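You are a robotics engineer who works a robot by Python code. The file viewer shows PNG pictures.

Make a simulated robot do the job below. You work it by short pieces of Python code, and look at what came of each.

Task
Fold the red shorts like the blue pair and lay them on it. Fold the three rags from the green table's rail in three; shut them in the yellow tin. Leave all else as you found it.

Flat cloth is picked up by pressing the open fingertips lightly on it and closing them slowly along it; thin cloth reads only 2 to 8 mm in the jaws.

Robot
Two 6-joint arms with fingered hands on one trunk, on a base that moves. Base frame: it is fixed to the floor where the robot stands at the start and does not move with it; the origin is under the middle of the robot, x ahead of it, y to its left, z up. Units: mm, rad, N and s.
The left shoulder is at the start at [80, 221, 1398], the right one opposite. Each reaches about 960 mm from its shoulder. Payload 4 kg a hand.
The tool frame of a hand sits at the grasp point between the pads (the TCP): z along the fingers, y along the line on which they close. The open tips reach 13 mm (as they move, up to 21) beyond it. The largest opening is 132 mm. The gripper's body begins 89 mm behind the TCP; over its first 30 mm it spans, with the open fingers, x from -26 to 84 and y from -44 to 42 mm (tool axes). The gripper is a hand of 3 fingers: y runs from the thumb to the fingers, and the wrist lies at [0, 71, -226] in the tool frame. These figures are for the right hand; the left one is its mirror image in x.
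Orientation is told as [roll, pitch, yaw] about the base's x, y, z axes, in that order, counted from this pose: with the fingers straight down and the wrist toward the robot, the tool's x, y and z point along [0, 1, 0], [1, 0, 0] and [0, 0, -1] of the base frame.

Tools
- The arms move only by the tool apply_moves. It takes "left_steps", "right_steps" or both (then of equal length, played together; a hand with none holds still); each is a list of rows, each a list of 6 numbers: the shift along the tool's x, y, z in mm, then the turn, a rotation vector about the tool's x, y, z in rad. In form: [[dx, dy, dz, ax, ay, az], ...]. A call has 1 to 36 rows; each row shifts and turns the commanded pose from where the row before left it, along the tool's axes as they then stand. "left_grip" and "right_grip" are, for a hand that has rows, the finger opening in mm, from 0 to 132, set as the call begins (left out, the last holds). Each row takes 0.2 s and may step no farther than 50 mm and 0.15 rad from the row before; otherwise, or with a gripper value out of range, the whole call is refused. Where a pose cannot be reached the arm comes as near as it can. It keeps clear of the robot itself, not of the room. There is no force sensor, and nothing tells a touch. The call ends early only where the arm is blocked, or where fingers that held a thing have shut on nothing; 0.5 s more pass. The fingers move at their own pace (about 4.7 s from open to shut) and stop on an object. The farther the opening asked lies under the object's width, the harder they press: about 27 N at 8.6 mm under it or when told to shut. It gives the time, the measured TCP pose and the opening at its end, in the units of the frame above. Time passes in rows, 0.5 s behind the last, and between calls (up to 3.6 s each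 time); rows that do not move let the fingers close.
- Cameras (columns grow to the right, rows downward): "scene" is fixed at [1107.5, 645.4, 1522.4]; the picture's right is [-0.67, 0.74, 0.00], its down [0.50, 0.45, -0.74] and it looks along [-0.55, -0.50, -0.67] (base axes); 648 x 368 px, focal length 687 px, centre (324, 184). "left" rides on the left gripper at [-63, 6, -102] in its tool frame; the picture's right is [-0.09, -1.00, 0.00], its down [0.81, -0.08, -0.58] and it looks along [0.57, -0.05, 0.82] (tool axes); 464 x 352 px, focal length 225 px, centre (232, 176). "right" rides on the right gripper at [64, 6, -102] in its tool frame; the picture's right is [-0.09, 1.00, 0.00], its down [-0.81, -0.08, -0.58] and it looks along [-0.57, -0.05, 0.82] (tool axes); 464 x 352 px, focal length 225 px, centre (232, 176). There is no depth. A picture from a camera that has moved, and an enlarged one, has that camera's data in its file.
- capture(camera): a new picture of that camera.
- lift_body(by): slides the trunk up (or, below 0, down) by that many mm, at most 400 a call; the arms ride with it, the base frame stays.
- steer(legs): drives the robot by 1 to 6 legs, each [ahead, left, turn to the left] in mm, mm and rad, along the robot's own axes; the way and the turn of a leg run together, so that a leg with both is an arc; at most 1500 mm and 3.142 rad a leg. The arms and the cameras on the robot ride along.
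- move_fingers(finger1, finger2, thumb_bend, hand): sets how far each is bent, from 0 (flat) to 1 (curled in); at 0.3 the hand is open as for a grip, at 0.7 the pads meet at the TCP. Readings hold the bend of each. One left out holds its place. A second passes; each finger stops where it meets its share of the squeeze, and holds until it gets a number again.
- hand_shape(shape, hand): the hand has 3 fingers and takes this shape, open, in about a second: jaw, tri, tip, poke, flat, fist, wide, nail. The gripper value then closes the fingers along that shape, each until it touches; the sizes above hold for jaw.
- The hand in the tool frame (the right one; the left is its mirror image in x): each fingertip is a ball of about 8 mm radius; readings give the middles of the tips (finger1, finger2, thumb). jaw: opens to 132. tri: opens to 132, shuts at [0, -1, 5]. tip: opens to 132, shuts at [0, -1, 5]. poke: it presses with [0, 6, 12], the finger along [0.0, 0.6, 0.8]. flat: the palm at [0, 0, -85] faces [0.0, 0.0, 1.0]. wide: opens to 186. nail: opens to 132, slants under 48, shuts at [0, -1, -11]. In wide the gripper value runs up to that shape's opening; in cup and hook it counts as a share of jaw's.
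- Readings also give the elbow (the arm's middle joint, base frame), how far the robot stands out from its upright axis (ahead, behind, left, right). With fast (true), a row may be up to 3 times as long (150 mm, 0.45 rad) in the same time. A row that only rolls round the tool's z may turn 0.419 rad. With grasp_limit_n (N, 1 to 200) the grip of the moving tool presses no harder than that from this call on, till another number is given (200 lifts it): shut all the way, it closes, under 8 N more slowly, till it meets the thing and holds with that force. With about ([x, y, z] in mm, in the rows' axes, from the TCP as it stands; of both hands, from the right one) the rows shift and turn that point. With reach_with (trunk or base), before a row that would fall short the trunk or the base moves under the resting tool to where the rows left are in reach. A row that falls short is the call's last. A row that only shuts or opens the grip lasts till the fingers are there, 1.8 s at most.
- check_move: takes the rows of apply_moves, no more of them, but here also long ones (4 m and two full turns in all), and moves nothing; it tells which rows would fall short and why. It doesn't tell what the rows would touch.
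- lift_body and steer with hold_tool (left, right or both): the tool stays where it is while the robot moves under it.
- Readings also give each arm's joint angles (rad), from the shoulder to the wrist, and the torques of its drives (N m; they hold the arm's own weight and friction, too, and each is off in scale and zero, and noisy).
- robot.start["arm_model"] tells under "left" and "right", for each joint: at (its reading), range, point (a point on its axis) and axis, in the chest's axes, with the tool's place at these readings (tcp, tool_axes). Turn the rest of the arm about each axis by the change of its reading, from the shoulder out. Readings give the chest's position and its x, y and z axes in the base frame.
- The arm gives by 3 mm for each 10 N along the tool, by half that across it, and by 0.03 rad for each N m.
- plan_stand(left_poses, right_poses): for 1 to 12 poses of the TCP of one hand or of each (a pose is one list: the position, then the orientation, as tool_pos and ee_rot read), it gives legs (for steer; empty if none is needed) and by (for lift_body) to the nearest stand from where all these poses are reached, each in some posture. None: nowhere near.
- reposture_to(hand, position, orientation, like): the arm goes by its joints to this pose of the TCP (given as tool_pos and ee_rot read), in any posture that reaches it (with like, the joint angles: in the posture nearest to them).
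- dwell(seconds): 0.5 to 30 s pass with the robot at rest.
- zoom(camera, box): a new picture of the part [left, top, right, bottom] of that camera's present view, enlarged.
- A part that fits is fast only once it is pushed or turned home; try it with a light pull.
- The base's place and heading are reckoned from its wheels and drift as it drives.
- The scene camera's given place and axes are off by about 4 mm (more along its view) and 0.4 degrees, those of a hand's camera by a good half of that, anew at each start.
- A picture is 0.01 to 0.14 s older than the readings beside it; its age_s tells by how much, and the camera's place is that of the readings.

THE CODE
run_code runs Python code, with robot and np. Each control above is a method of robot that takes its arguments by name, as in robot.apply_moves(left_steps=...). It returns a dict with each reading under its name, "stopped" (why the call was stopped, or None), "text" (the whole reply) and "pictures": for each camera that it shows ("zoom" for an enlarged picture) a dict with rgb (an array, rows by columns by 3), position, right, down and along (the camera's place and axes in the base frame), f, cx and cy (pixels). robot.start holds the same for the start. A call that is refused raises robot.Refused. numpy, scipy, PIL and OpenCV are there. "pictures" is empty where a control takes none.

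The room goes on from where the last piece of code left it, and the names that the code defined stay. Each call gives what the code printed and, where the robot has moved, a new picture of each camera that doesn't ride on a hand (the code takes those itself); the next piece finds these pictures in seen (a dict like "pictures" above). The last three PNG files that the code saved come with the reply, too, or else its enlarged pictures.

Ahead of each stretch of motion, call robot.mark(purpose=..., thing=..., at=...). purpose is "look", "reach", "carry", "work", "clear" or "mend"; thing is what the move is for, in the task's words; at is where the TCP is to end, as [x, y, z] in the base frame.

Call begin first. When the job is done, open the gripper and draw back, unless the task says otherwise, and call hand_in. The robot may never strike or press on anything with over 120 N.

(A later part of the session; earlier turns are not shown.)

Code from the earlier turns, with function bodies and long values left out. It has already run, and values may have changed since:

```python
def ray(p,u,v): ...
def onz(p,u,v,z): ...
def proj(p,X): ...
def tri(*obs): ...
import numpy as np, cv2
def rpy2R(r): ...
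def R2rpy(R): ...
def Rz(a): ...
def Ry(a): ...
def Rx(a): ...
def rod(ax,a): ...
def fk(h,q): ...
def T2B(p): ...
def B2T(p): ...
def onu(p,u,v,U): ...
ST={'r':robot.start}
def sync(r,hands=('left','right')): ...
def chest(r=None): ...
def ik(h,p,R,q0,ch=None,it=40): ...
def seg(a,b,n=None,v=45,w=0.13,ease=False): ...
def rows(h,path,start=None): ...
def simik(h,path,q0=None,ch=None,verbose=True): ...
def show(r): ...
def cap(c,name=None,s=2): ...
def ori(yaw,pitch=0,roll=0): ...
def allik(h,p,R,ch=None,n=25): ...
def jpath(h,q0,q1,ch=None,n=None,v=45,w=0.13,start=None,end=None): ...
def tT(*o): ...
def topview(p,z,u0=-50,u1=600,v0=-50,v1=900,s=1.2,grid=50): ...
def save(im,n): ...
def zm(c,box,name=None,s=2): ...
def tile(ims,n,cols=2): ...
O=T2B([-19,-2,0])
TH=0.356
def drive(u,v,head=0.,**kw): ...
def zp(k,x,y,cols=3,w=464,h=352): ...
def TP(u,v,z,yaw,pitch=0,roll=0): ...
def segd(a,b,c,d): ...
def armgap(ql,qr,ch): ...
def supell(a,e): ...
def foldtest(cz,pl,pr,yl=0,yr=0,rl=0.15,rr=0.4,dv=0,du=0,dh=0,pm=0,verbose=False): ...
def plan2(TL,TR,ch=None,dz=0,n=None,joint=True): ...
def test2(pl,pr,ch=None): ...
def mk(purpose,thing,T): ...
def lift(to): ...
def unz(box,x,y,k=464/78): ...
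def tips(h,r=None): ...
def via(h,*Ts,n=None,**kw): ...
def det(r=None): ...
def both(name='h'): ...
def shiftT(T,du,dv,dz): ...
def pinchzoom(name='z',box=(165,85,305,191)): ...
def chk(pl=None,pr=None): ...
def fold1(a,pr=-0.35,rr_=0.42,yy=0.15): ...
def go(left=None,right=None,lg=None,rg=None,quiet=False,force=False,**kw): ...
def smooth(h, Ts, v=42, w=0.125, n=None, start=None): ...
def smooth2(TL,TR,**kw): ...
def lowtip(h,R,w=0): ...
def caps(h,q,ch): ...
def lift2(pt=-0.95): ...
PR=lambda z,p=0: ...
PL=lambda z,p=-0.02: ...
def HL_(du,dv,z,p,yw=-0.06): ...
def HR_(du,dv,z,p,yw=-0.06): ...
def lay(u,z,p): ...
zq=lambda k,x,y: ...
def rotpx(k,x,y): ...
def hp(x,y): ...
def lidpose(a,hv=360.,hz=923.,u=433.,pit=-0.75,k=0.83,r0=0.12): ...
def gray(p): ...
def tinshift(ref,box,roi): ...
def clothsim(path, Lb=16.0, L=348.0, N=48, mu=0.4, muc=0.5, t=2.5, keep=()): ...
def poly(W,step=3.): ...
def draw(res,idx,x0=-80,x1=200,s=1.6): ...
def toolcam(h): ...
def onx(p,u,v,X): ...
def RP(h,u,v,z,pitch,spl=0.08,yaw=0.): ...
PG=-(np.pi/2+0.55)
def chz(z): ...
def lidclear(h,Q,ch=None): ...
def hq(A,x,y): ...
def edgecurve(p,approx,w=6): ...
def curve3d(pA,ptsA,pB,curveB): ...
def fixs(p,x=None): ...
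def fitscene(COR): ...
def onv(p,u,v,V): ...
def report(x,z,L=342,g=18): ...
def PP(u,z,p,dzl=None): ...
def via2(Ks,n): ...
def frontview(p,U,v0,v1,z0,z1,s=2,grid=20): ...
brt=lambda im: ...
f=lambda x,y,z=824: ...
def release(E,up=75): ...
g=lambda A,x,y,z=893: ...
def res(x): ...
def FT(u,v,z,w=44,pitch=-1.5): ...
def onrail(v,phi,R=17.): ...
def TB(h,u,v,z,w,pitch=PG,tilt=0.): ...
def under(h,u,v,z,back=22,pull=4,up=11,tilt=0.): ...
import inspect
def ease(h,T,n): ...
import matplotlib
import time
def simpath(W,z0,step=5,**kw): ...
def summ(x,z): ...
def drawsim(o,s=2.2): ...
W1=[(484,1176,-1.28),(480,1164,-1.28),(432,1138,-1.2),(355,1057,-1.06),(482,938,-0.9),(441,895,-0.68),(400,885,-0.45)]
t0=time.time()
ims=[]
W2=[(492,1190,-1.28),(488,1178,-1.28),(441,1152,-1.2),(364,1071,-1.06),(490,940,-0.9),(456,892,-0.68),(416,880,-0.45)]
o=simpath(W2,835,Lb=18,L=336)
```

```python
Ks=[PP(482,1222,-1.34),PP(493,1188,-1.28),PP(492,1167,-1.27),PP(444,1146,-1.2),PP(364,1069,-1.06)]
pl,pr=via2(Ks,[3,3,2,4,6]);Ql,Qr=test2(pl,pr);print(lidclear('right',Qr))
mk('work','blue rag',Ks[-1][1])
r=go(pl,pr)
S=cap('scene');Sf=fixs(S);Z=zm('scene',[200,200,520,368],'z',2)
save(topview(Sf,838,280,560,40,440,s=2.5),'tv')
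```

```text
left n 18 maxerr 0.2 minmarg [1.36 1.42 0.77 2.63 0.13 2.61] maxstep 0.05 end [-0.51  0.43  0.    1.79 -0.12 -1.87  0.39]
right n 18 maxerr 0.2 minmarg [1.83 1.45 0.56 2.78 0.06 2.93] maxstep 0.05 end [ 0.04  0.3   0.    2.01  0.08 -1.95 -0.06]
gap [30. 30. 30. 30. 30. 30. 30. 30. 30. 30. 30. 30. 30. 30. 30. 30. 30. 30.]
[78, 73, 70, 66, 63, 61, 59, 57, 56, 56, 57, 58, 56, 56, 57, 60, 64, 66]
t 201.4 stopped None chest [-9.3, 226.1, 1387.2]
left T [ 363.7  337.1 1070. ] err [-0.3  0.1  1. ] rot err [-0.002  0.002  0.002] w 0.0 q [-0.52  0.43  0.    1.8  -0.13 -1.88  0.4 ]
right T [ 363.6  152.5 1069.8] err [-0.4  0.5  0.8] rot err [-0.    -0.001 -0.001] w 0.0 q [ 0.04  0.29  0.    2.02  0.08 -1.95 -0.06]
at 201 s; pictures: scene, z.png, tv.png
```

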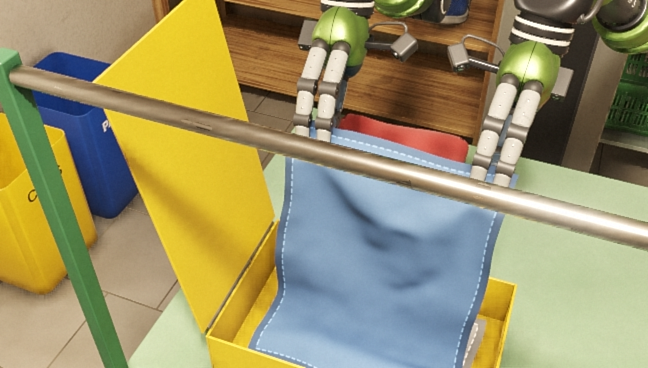

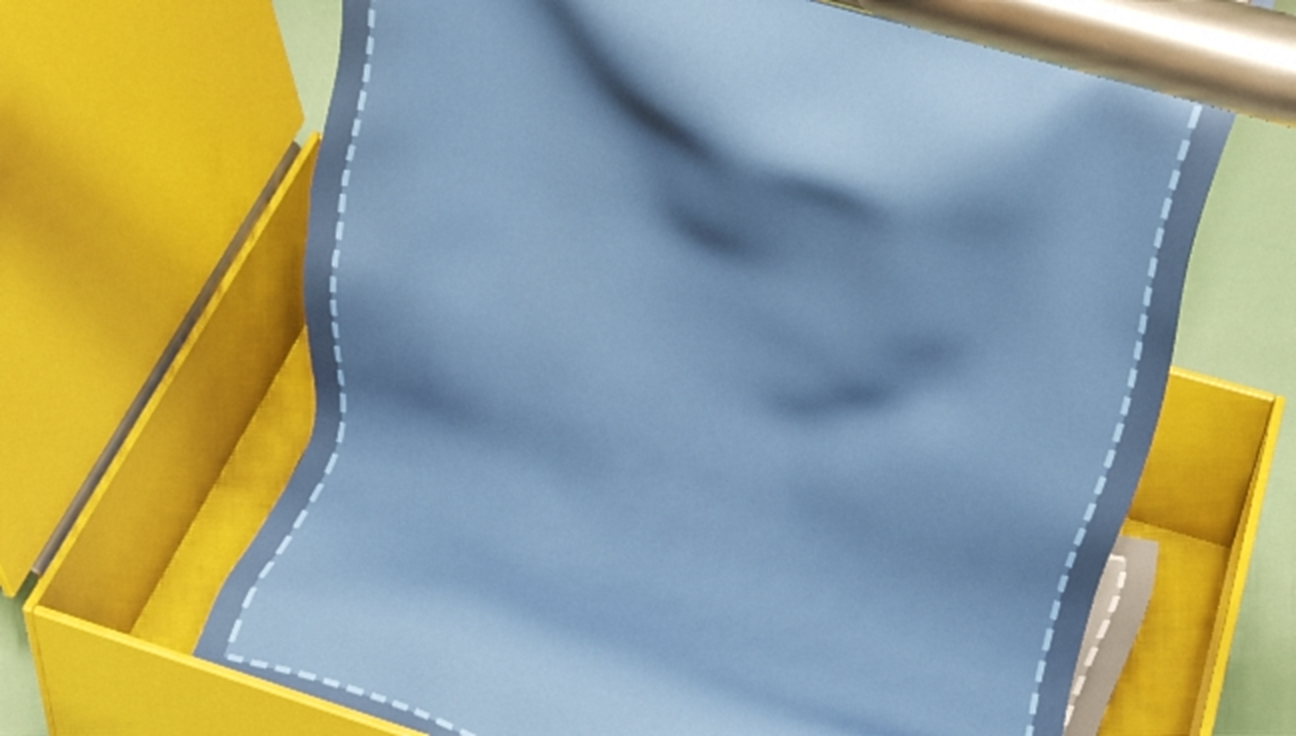

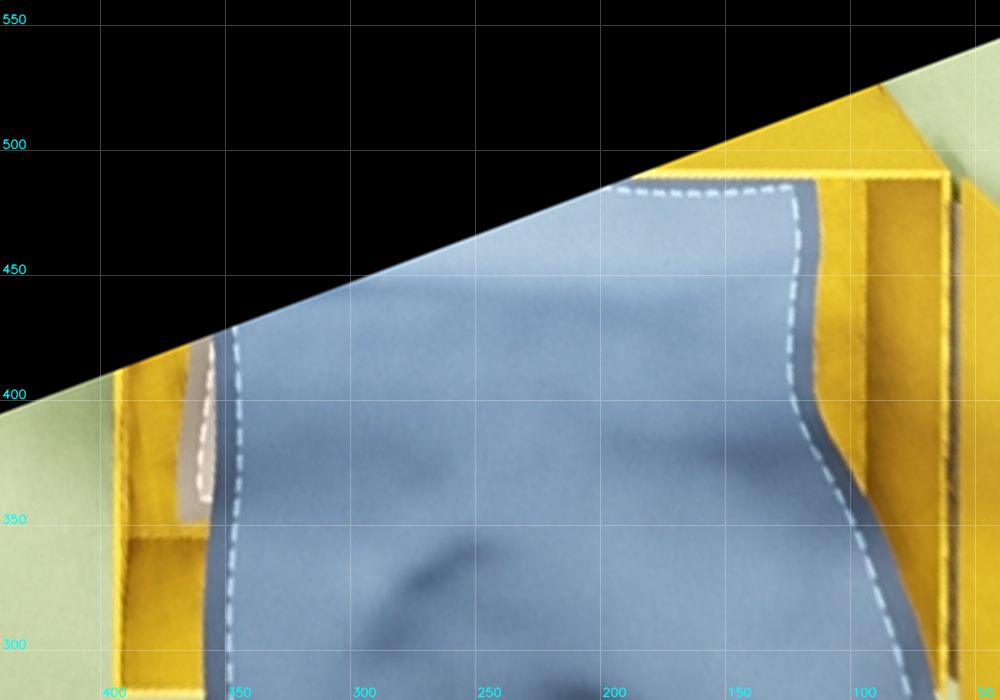

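```python
Ks=[PP(493,947,-0.9),PP(459,901,-0.68),PP(419,889,-0.45)]
pl,pr=via2(Ks,[8,4,4]);Ql,Qr=test2(pl,pr);print(lidclear('right',Qr))
mk('work','blue rag',Ks[-1][1])
r=go(pl,pr);E=Ks[-1]
S=cap('scene');Sf=fixs(S);Z=zm('scene',[200,200,520,368],'z',2)
A=both('h')
```

```text
left n 16 maxerr 0.0 minmarg [1.38 1.29 0.61 2.71 0.17 2.61] maxstep 0.16 end [-0.37  0.88  0.    0.64  0.15 -1.73  0.34]
right n 16 maxerr 0.0 minmarg [1.83 1.48 0.64 2.79 0.07 2.92] maxstep 0.13 end [ 0.03  0.68  0.    1.01  0.05 -1.94 -0.06]
gap [30. 30. 30. 30. 30. 30. 30. 30. 30. 30. 30. 30. 30. 30. 30. 30.]
[58, 48, 41, 38, 34, 31, 29, 27, 26, 25, 24, 23, 23, 23, 23, 23]
t 205.9 stopped None chest [-8.0, 226.5, 1387.2]
left T [419.3 336.4 889.9] err [ 0.3 -0.6  0.9] rot err [ 0.001 -0.002  0.   ] w 0.0 q [-0.38  0.85  0.    0.7   0.15 -1.76  0.35]
right T [419.4 152.9 888.6] err [ 0.4  0.9 -0.4] rot err [ 0.006  0.002 -0.002] w 0.0 q [ 0.03  0.66  0.    1.05  0.06 -1.96 -0.06]
at 206 s; pictures: scene, z.png, h.png
```

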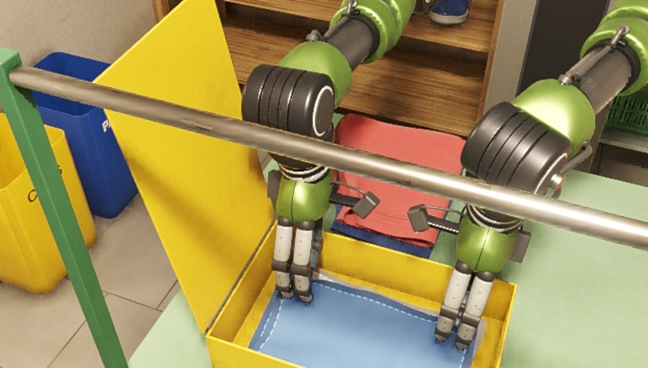

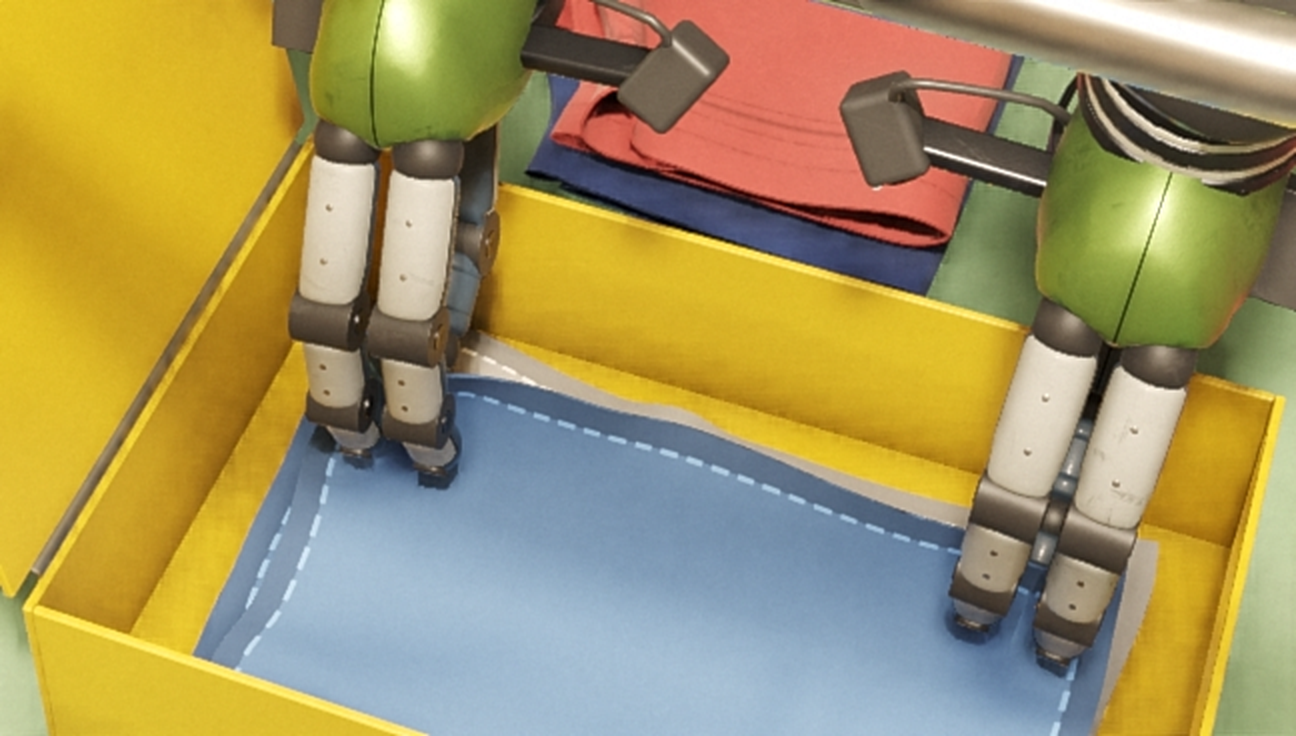

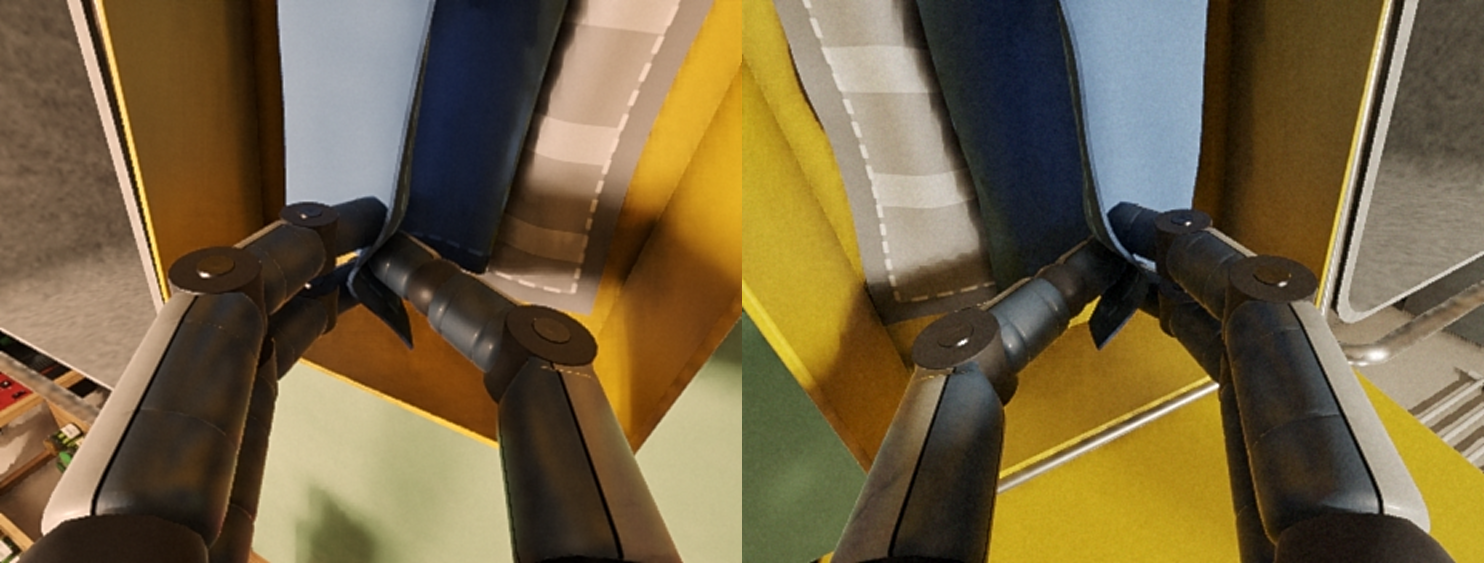

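```python
for nm,pts in dict(Lfar=[(284,60),(286,180)],Lnear=[(548,30),(490,250)],Rfar=[(1204,60),(1196,190)],Rnear=[(925,60),(985,250)]).items():
    print(nm,[B2T(onz(*hq(A,x,y),850)).round(0) for x,y in pts])
tile([topview(A[c],850,300,560,60,420,s=2) for c in A],'tv')
```

```text
Lfar [array([482., 282., 850.]), array([483., 330., 850.])]
Lnear [array([387., 267., 850.]), array([386., 338., 850.])]
Rfar [array([484., 208., 850.]), array([482., 156., 850.])]
Rnear [array([382., 216., 850.]), array([383., 153., 850.])]
at 206 s; pictures: tv.png
```

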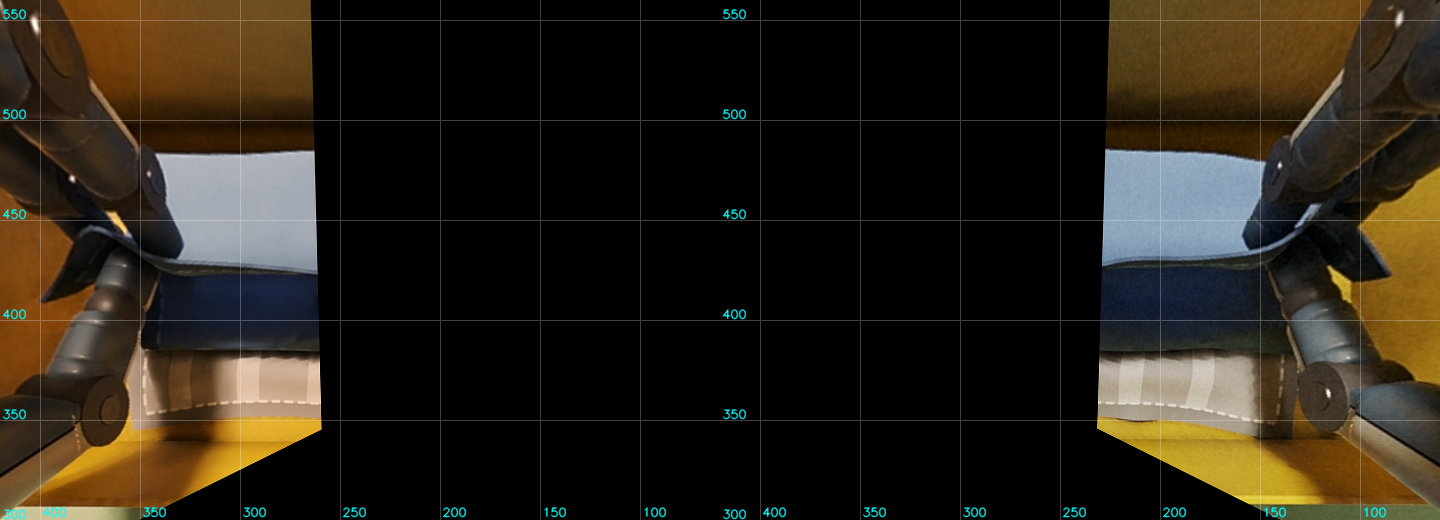

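```python
r=release(E,up=85)
S=cap('scene');Sf=fixs(S);Z=zm('scene',[200,200,520,368],'z',2)
A=both('h')
tile([topview(A[c],850,300,560,60,420,s=2) for c in A],'tv')
```

```text
left n 11 maxerr 0.1 minmarg [1.43 1.31 0.66 2.71 0.17 2.61] maxstep 0.15 end [-0.43  0.56  0.    1.39  0.02 -1.83  0.39]
right n 11 maxerr 0.0 minmarg [1.84 1.5  0.98 2.8  0.06 2.94] maxstep 0.13 end [ 0.03  0.44  0.    1.59  0.07 -1.93 -0.06]
gap [30. 30. 30. 30. 30. 30. 30. 30. 30. 30. 30.]
t 208.7 stopped None chest [-8.8, 226.3, 1387.2]
left T [401.6 337.1 974.5] err [0.6 0.1 0.5] rot err [-0.     0.001 -0.004] w 29.6 q [-0.44  0.56  0.    1.4   0.01 -1.84  0.39]
right T [407.4 153.4 974.2] err [0.4 1.4 0.2] rot err [ 0.002 -0.002 -0.002] w 31.2 q [ 0.04  0.44  0.    1.6   0.07 -1.93 -0.06]
at 209 s; pictures: scene, z.png, h.png, tv.png
```

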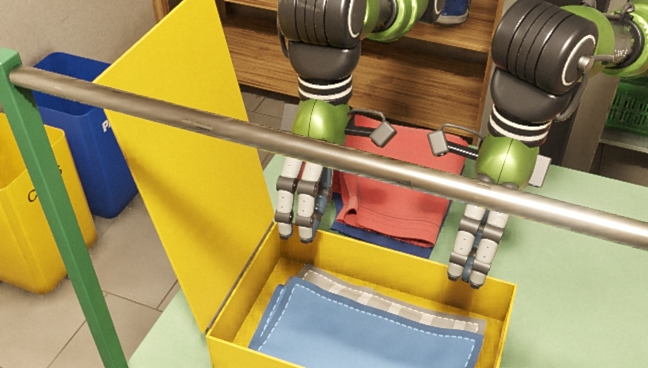

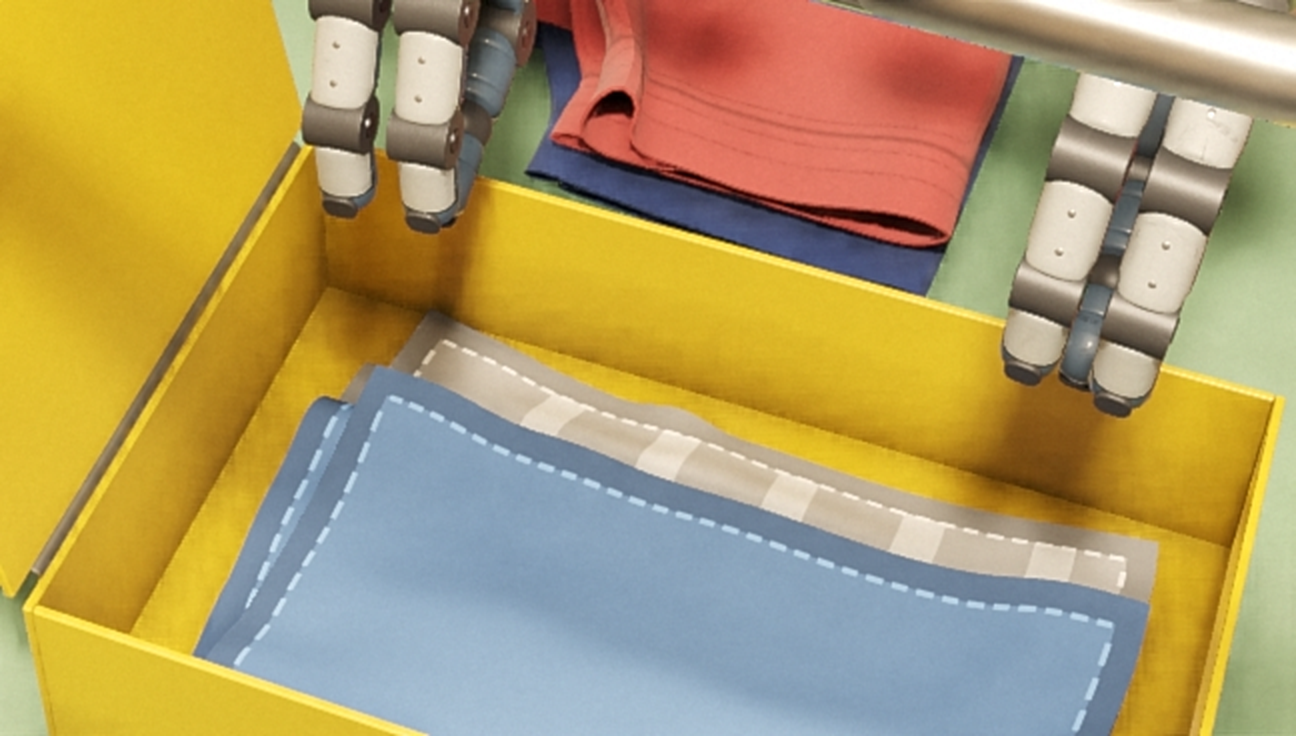

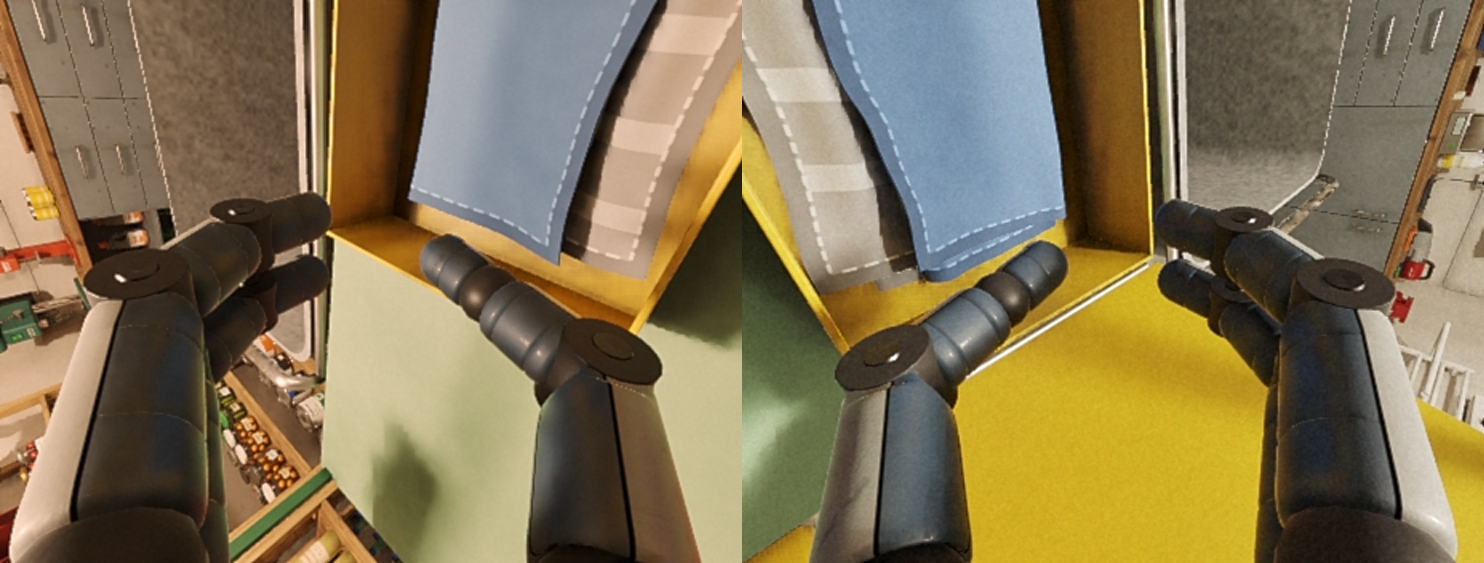

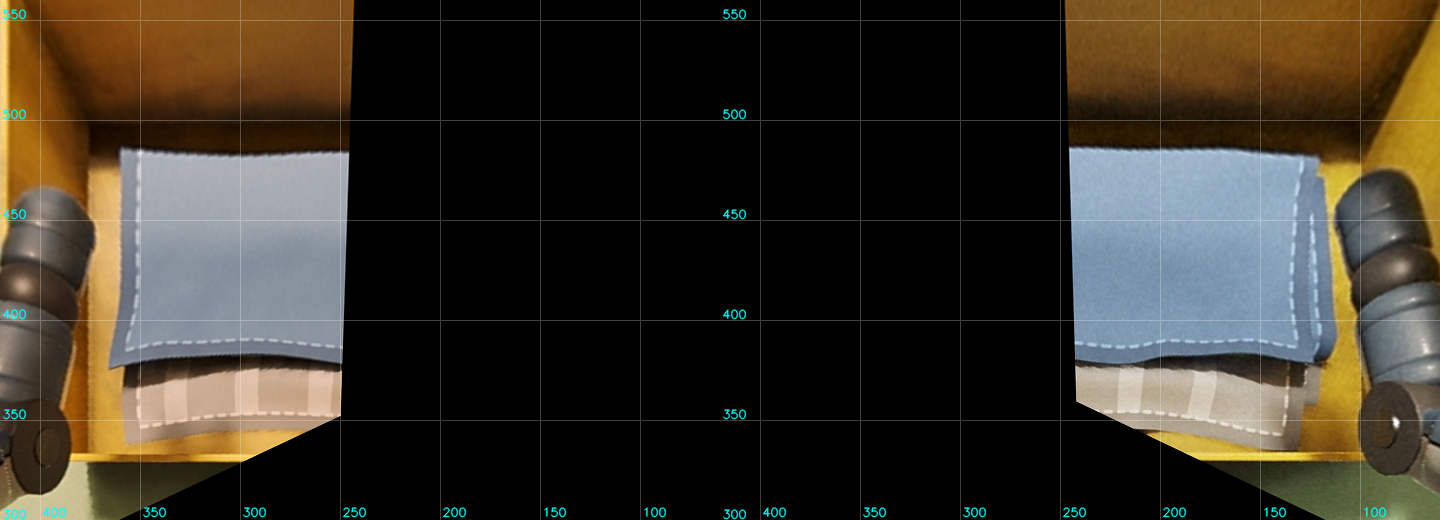

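```python
Zf=fixs(Z)
print('TL corner',tT((Zf,1150/2,603/2),hq(A,558,266)),'TR corner',tT((Zf,374/2,365/2),hq(A,919,272)))
print('white',tT((Zf,1157/2,543/2),hq(A,646,279)),tT((Zf,433/2,312/2),hq(A,820,294)))
S_tin=S
print(ST['r']['robot x, y, heading'],B2T([*ST['r']['robot x, y, heading'][:2],0]),PG)
TL,TR=RP('left',400,521,1150,-1.85),RP('right',400,338,1150,-1.85)
pl,pr=smooth2([TL],[TR]);Ql,Qr=test2(pl,pr);print(lidclear('right',Qr));print(chk(pl,pr))
print({k:v for k,v in ST['r'].items() if 'stand' in k or 'elbow' in k})
```

```text
TL corner (array([377.1, 369.2, 843.1]), [0.5, 0.5]) TR corner (array([377.9, 124.2, 849.2]), [0.9, 0.9])
white (array([338.3, 367. , 821.5]), [0.8, 0.8]) (array([335. , 125.8, 829.5]), [1.8, 1.8])
[-13.1, 224.3, 0.353] [-302.412  375.951    0.   ] -2.1207963267948964
left n 9 maxerr 0.0 minmarg [1.45 1.25 0.57 2.72 0.22 2.65] maxstep 0.14 end [-0.14  0.1   0.    1.99 -0.08 -0.94  0.06]
right n 9 maxerr 0.0 minmarg [1.46 1.33 0.63 2.49 0.15 2.67] maxstep 0.12 end [-0.41  0.18  0.    1.89 -0.38 -0.98  0.33]
gap [30. 30. 30. 29. 29. 29. 29. 28. 28.]
[58, 81, 103, 126, 148, 169, 191, 212, 233]
every row is in reach
{'left_elbow': [216.0, 440.0, 1089.0], 'right_elbow': [321.0, 106.0, 1063.0], 'stands out': [740.0, 290.0, 320.0, 300.0]}
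at 209 s; pictures: scene
```

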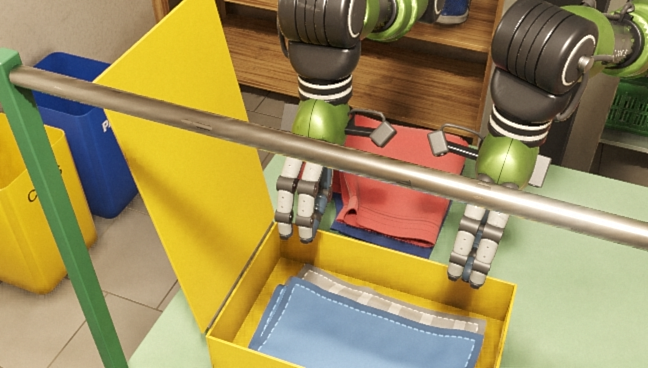

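```python
P0=robot.start['pictures'];print(list(P0))
tile([cv2.resize(P0[c]['rgb'],None,fx=1.3,fy=1.3) for c in P0],'st')
print(B2T([0,0,0]))
ims=[topview(P0[c],0,-900,400,-200,1500,s=0.45,grid=200) for c in P0]
tile(ims,'fl')
```

```text
['scene', 'right', 'left']
[-368.308  161.15     0.   ]
at 209 s; pictures: st.png, fl.png
```

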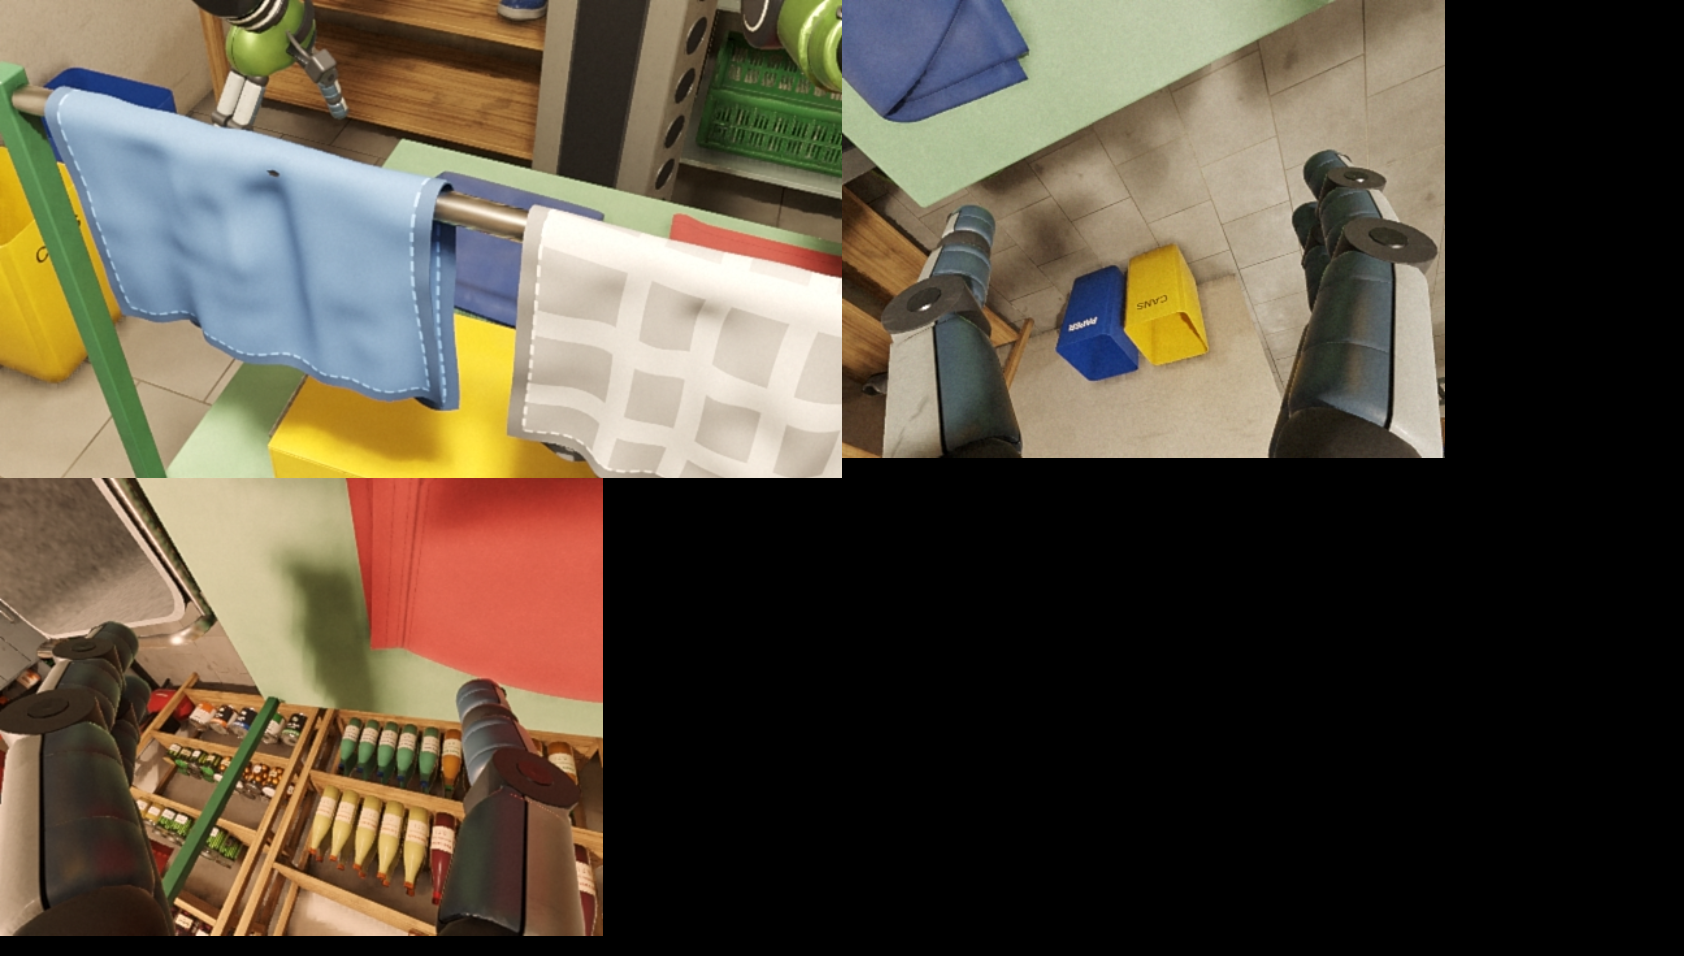

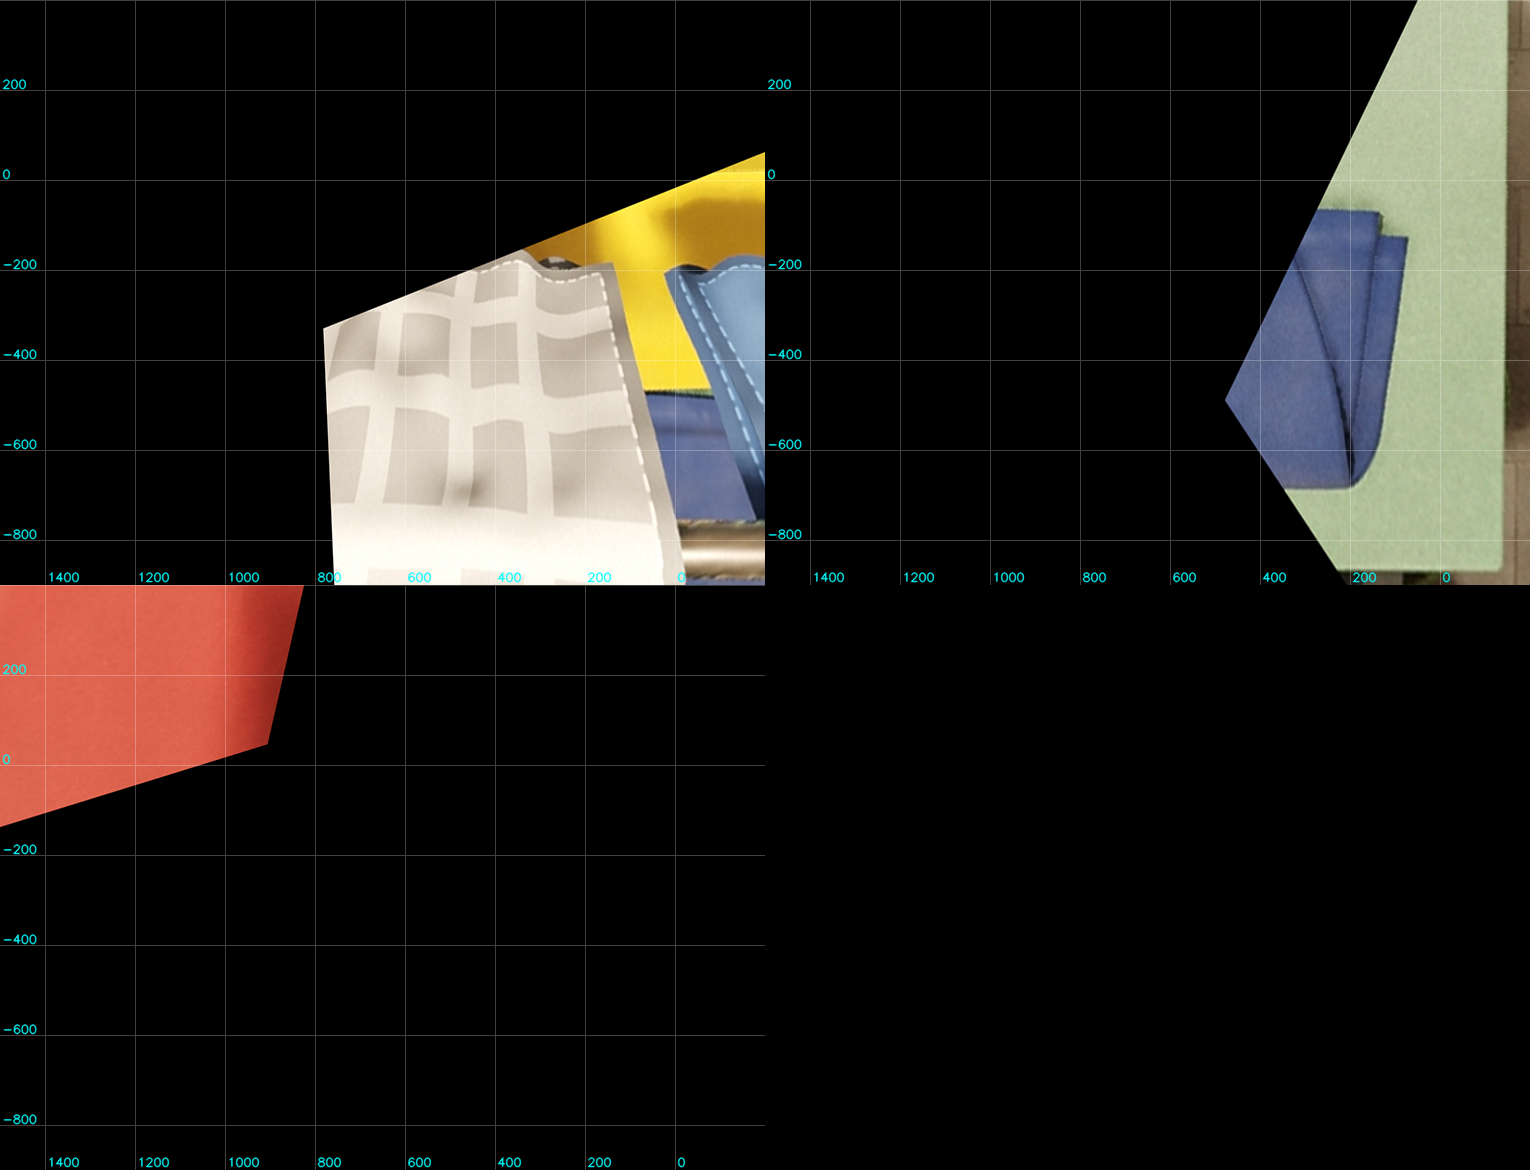

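```python
A_prev=A
mk('reach','red rag',TR)
r=go(pl,pr,lg=44,rg=44)
A=both('h');A1=A
```

```text
t 212.0 stopped None chest [-10.4, 227.0, 1387.2]
left T [ 401.2  520.9 1149.6] err [ 1.2 -0.1 -0.4] rot err [ 0.001 -0.    -0.004] w 43.3 q [-0.15  0.1   0.    2.   -0.09 -0.95  0.06]
right T [ 400.8  338.9 1150.3] err [0.8 0.9 0.3] rot err [0.002 0.004 0.006] w 44.5 q [-0.4   0.17  0.    1.91 -0.36 -0.98  0.32]
at 212 s; pictures: scene, h.png
```

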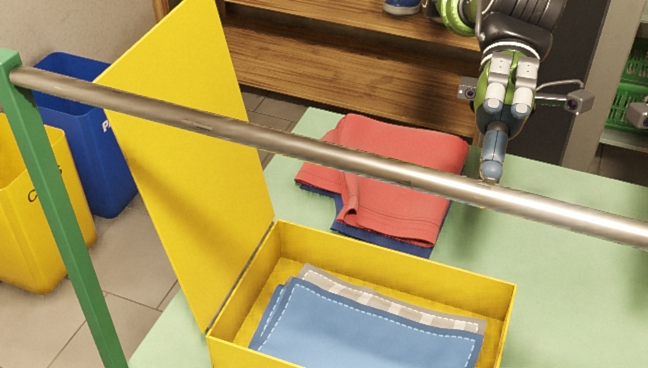

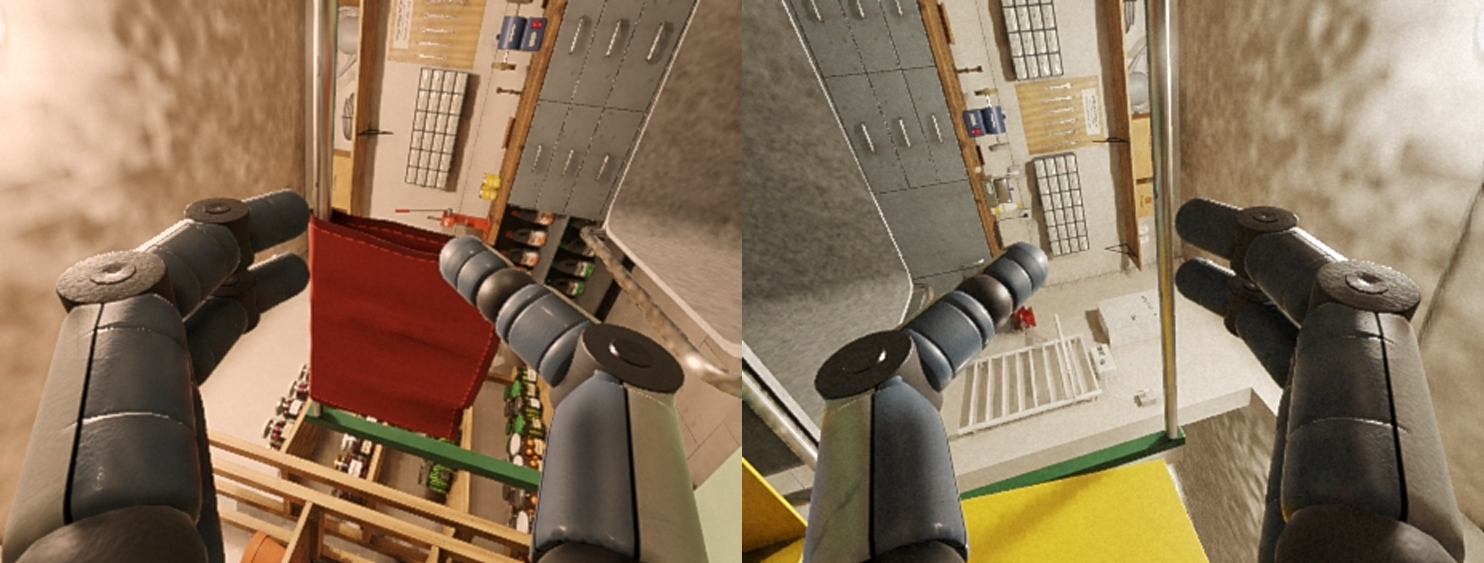

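```python
def sideview(p,V,u0,u1,z0,z1,s=0.3):
    W=int((u1-u0)*s);H=int((z1-z0)*s)
    uu,zz=np.meshgrid(u0+(np.arange(W)+.5)/s,z1-(np.arange(H)+.5)/s)
    X=np.stack([uu,np.full_like(uu,V),zz],-1)@Rz(TH).T+O
    px=proj(p,X).astype(np.float32)-0.5
    dep=(X-np.array(p['position']))@np.array(p['along'])
    im=cv2.remap(np.ascontiguousarray(p['rgb']),px[...,0],px[...,1],cv2.INTER_CUBIC);im[dep<1]=0
    return im
ims=[]
for V in (1400,1700):
    ims+=[sideview(p,V,-200,1600,0,1900) for p in (P0['left'],A_prev['left'],A1['left'])]
tile(ims,'sv',3)
c,C=chest()
for vb in (560,600,630,660):
    ch=(c+Rz(TH)@[0,vb-376,0]+[0,0,1295-c[2]],C)
    out=[]
    for h,v in (('left',795),('right',612)):
        q=ST['r'][h+'_joint angles']
        for T in under(h,570,v,1070):
            q,e,mg=ik(h,*T,q,ch,it=100)
        out.append((round(e,1),np.round(q,2)))
    print(vb,out)
```

```text
560 [(np.float64(0.0), array([ 0.07,  0.47,  0.  ,  1.41,  0.27, -0.48, -0.3 ])), (np.float64(0.1), array([-0.44,  0.65,  0.  ,  1.12, -0.85, -0.51,  0.79]))]
600 [(np.float64(0.0), array([-0.01,  0.47,  0.  ,  1.42,  0.11, -0.47, -0.15])), (np.float64(0.0), array([-0.38,  0.6 ,  0.  ,  1.21, -0.71, -0.49,  0.65]))]
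630 [(np.float64(0.0), array([-0.06,  0.47,  0.  ,  1.41, -0.01, -0.46, -0.03])), (np.float64(0.0), array([-0.33,  0.56,  0.  ,  1.26, -0.6 , -0.48,  0.54]))]
660 [(np.float64(0.0), array([-0.12,  0.48,  0.  ,  1.4 , -0.13, -0.46,  0.09])), (np.float64(0.0), array([-0.28,  0.54,  0.  ,  1.3 , -0.49, -0.47,  0.43]))]
at 212 s; pictures: sv.png
```

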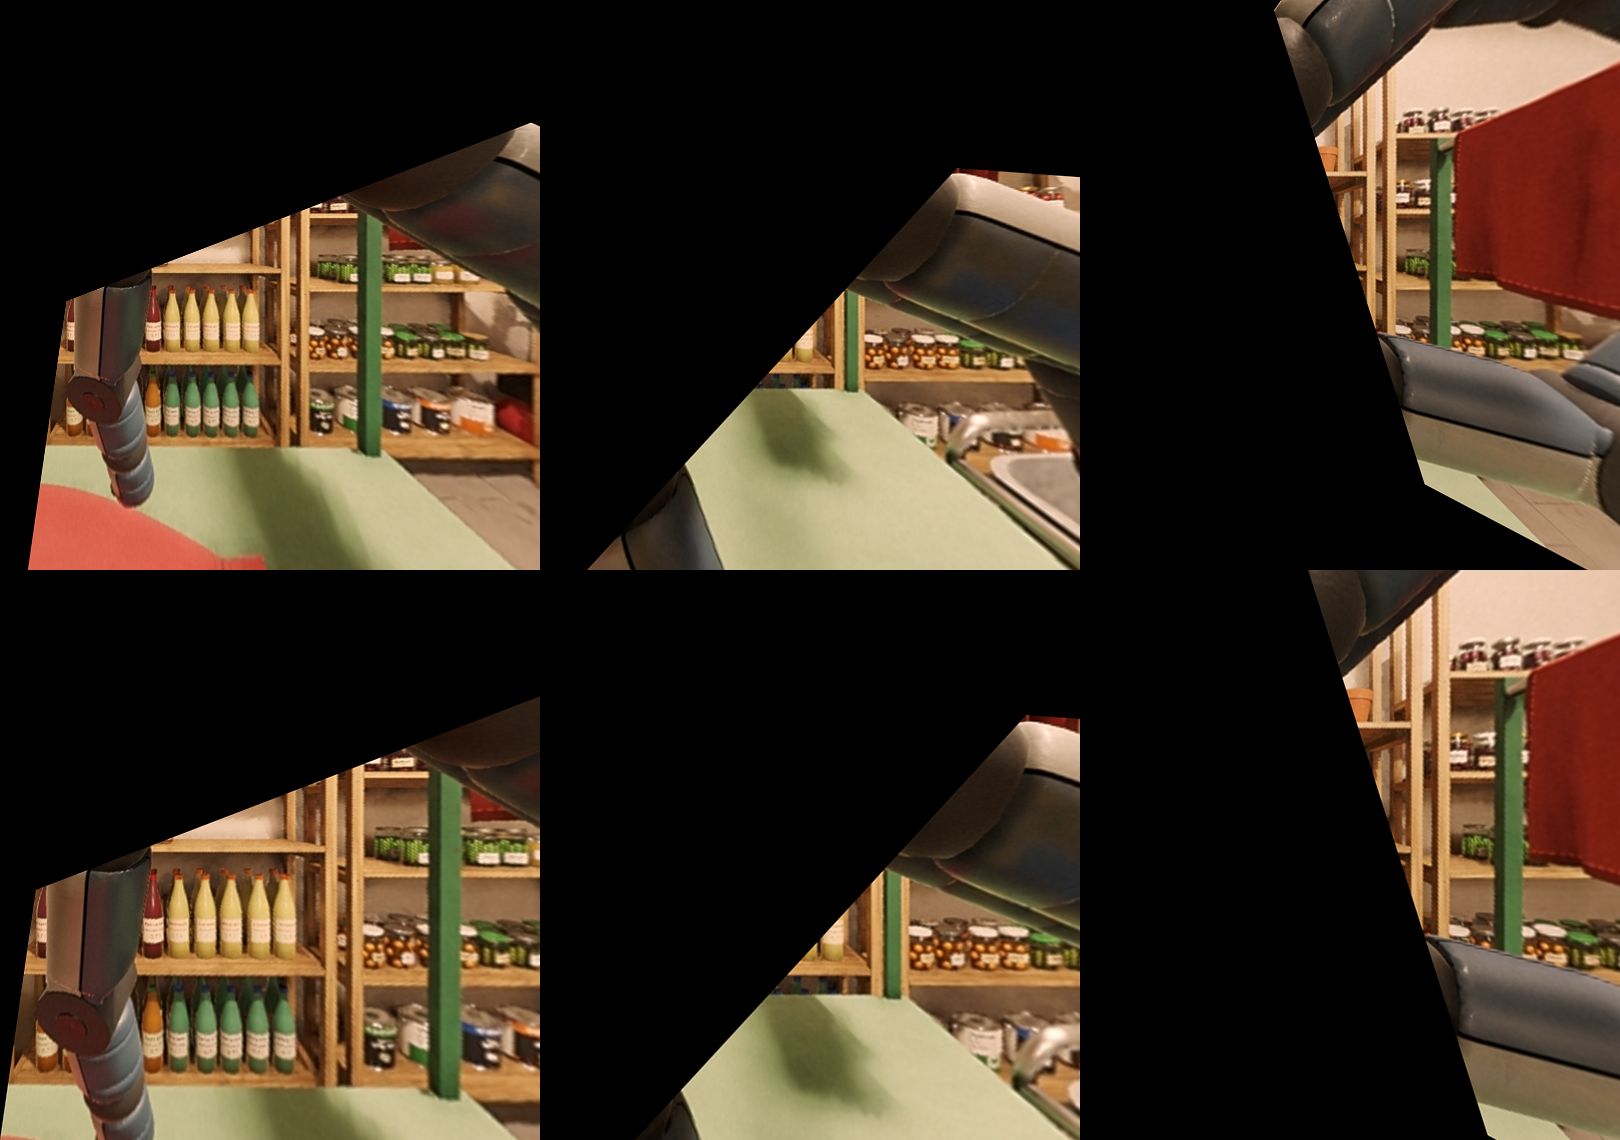

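```python
mk('reach','red rag',RP('right',400,612,1150,-1.85))
r=drive(-302,650,head=-0.003)
show(r)
A=both('h');A2=A
```

```text
leg [ -0.41  274.049] 0.0 base now [-297.716  649.678    0.   ] -0.007000000000000006 None
t 213.8 stopped None chest [-106.4, 492.4, 1387.2]
left T [ 404.1  798.1 1149.2] err [0. 0. 0.] rot err [0. 0. 0.] w 43.3 q [-0.15  0.1   0.    2.   -0.1  -0.95  0.06]
right T [ 403.   615.8 1150.7] err [0. 0. 0.] rot err [0. 0. 0.] w 44.5 q [-0.4   0.17  0.    1.91 -0.35 -0.98  0.32]
at 214 s; pictures: scene, h.png
```

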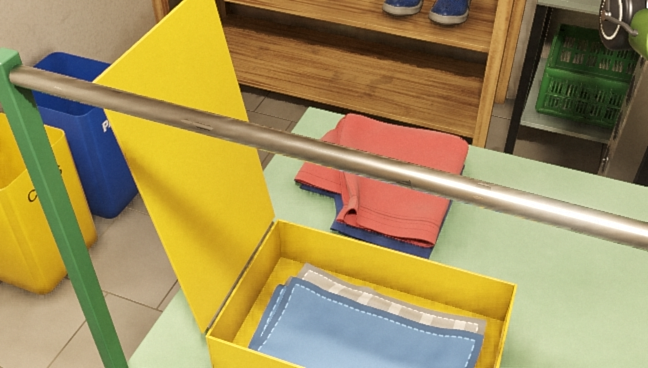

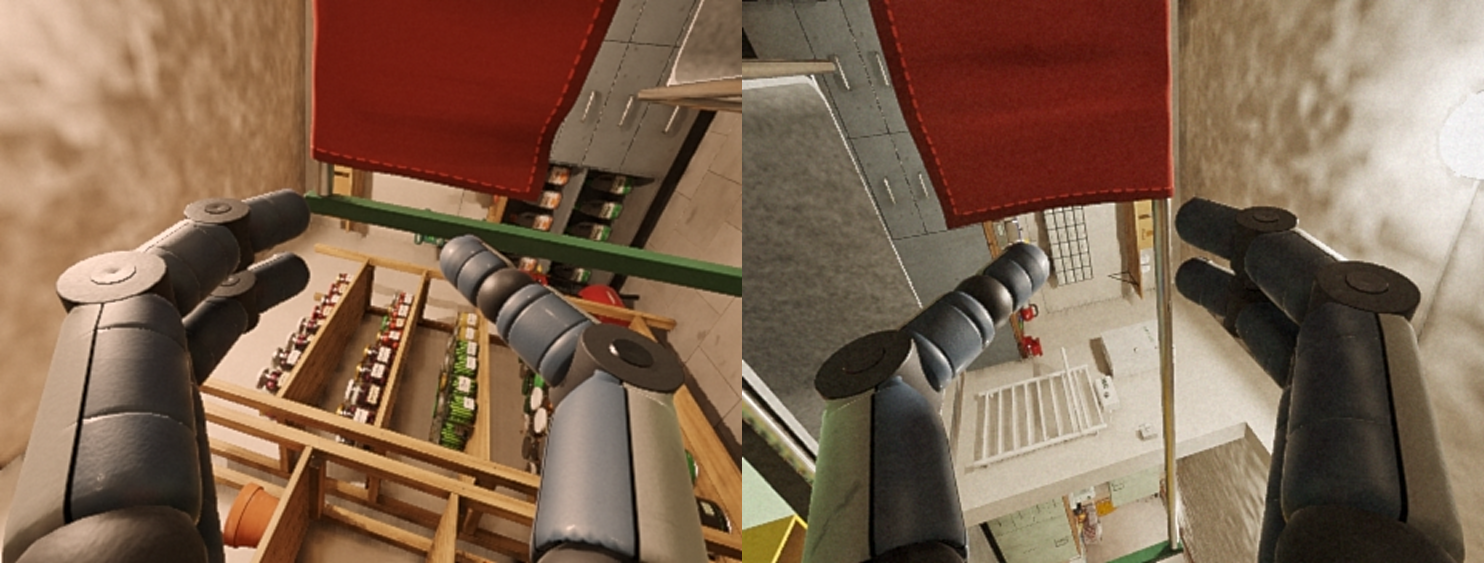

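```python
Z2={c:zm(c,[150,0,400,190] if c=='left' else [64,0,314,190]) for c in ['left','right']}
mk('reach','red rag',RP('right',403,615,1058,-1.85))
r=lift(1295);show(r)
A=both('h');A3=A
Z3={c:zm(c,[100,0,350,190] if c=='left' else [114,0,364,190]) for c in ['left','right']}
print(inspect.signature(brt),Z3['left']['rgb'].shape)
tile([brt(Z2['left']['rgb']),brt(Z2['right']['rgb']),brt(Z3['left']['rgb']),brt(Z3['right']['rgb'])],'zz')
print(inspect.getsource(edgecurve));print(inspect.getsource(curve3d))
```

```text
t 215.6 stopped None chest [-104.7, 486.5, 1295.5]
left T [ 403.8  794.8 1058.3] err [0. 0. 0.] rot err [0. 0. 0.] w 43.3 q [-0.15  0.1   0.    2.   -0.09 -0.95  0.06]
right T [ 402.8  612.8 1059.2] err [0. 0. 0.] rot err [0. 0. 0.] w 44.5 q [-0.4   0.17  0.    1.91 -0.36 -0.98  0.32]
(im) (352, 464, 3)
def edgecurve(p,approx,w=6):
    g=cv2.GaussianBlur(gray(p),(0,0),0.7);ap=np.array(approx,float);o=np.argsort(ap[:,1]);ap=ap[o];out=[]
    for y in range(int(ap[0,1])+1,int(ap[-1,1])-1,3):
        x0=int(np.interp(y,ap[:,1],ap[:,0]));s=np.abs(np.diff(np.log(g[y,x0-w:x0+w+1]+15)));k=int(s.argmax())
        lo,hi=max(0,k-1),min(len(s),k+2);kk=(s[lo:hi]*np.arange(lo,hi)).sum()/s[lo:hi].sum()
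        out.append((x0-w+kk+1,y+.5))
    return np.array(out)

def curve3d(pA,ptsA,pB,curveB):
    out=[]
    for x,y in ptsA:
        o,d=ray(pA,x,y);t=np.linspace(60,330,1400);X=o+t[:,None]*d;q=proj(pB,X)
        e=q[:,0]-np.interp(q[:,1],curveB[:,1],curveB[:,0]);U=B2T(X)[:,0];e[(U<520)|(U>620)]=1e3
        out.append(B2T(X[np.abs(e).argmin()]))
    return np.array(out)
at 216 s; pictures: scene, h.png, zz.png
```

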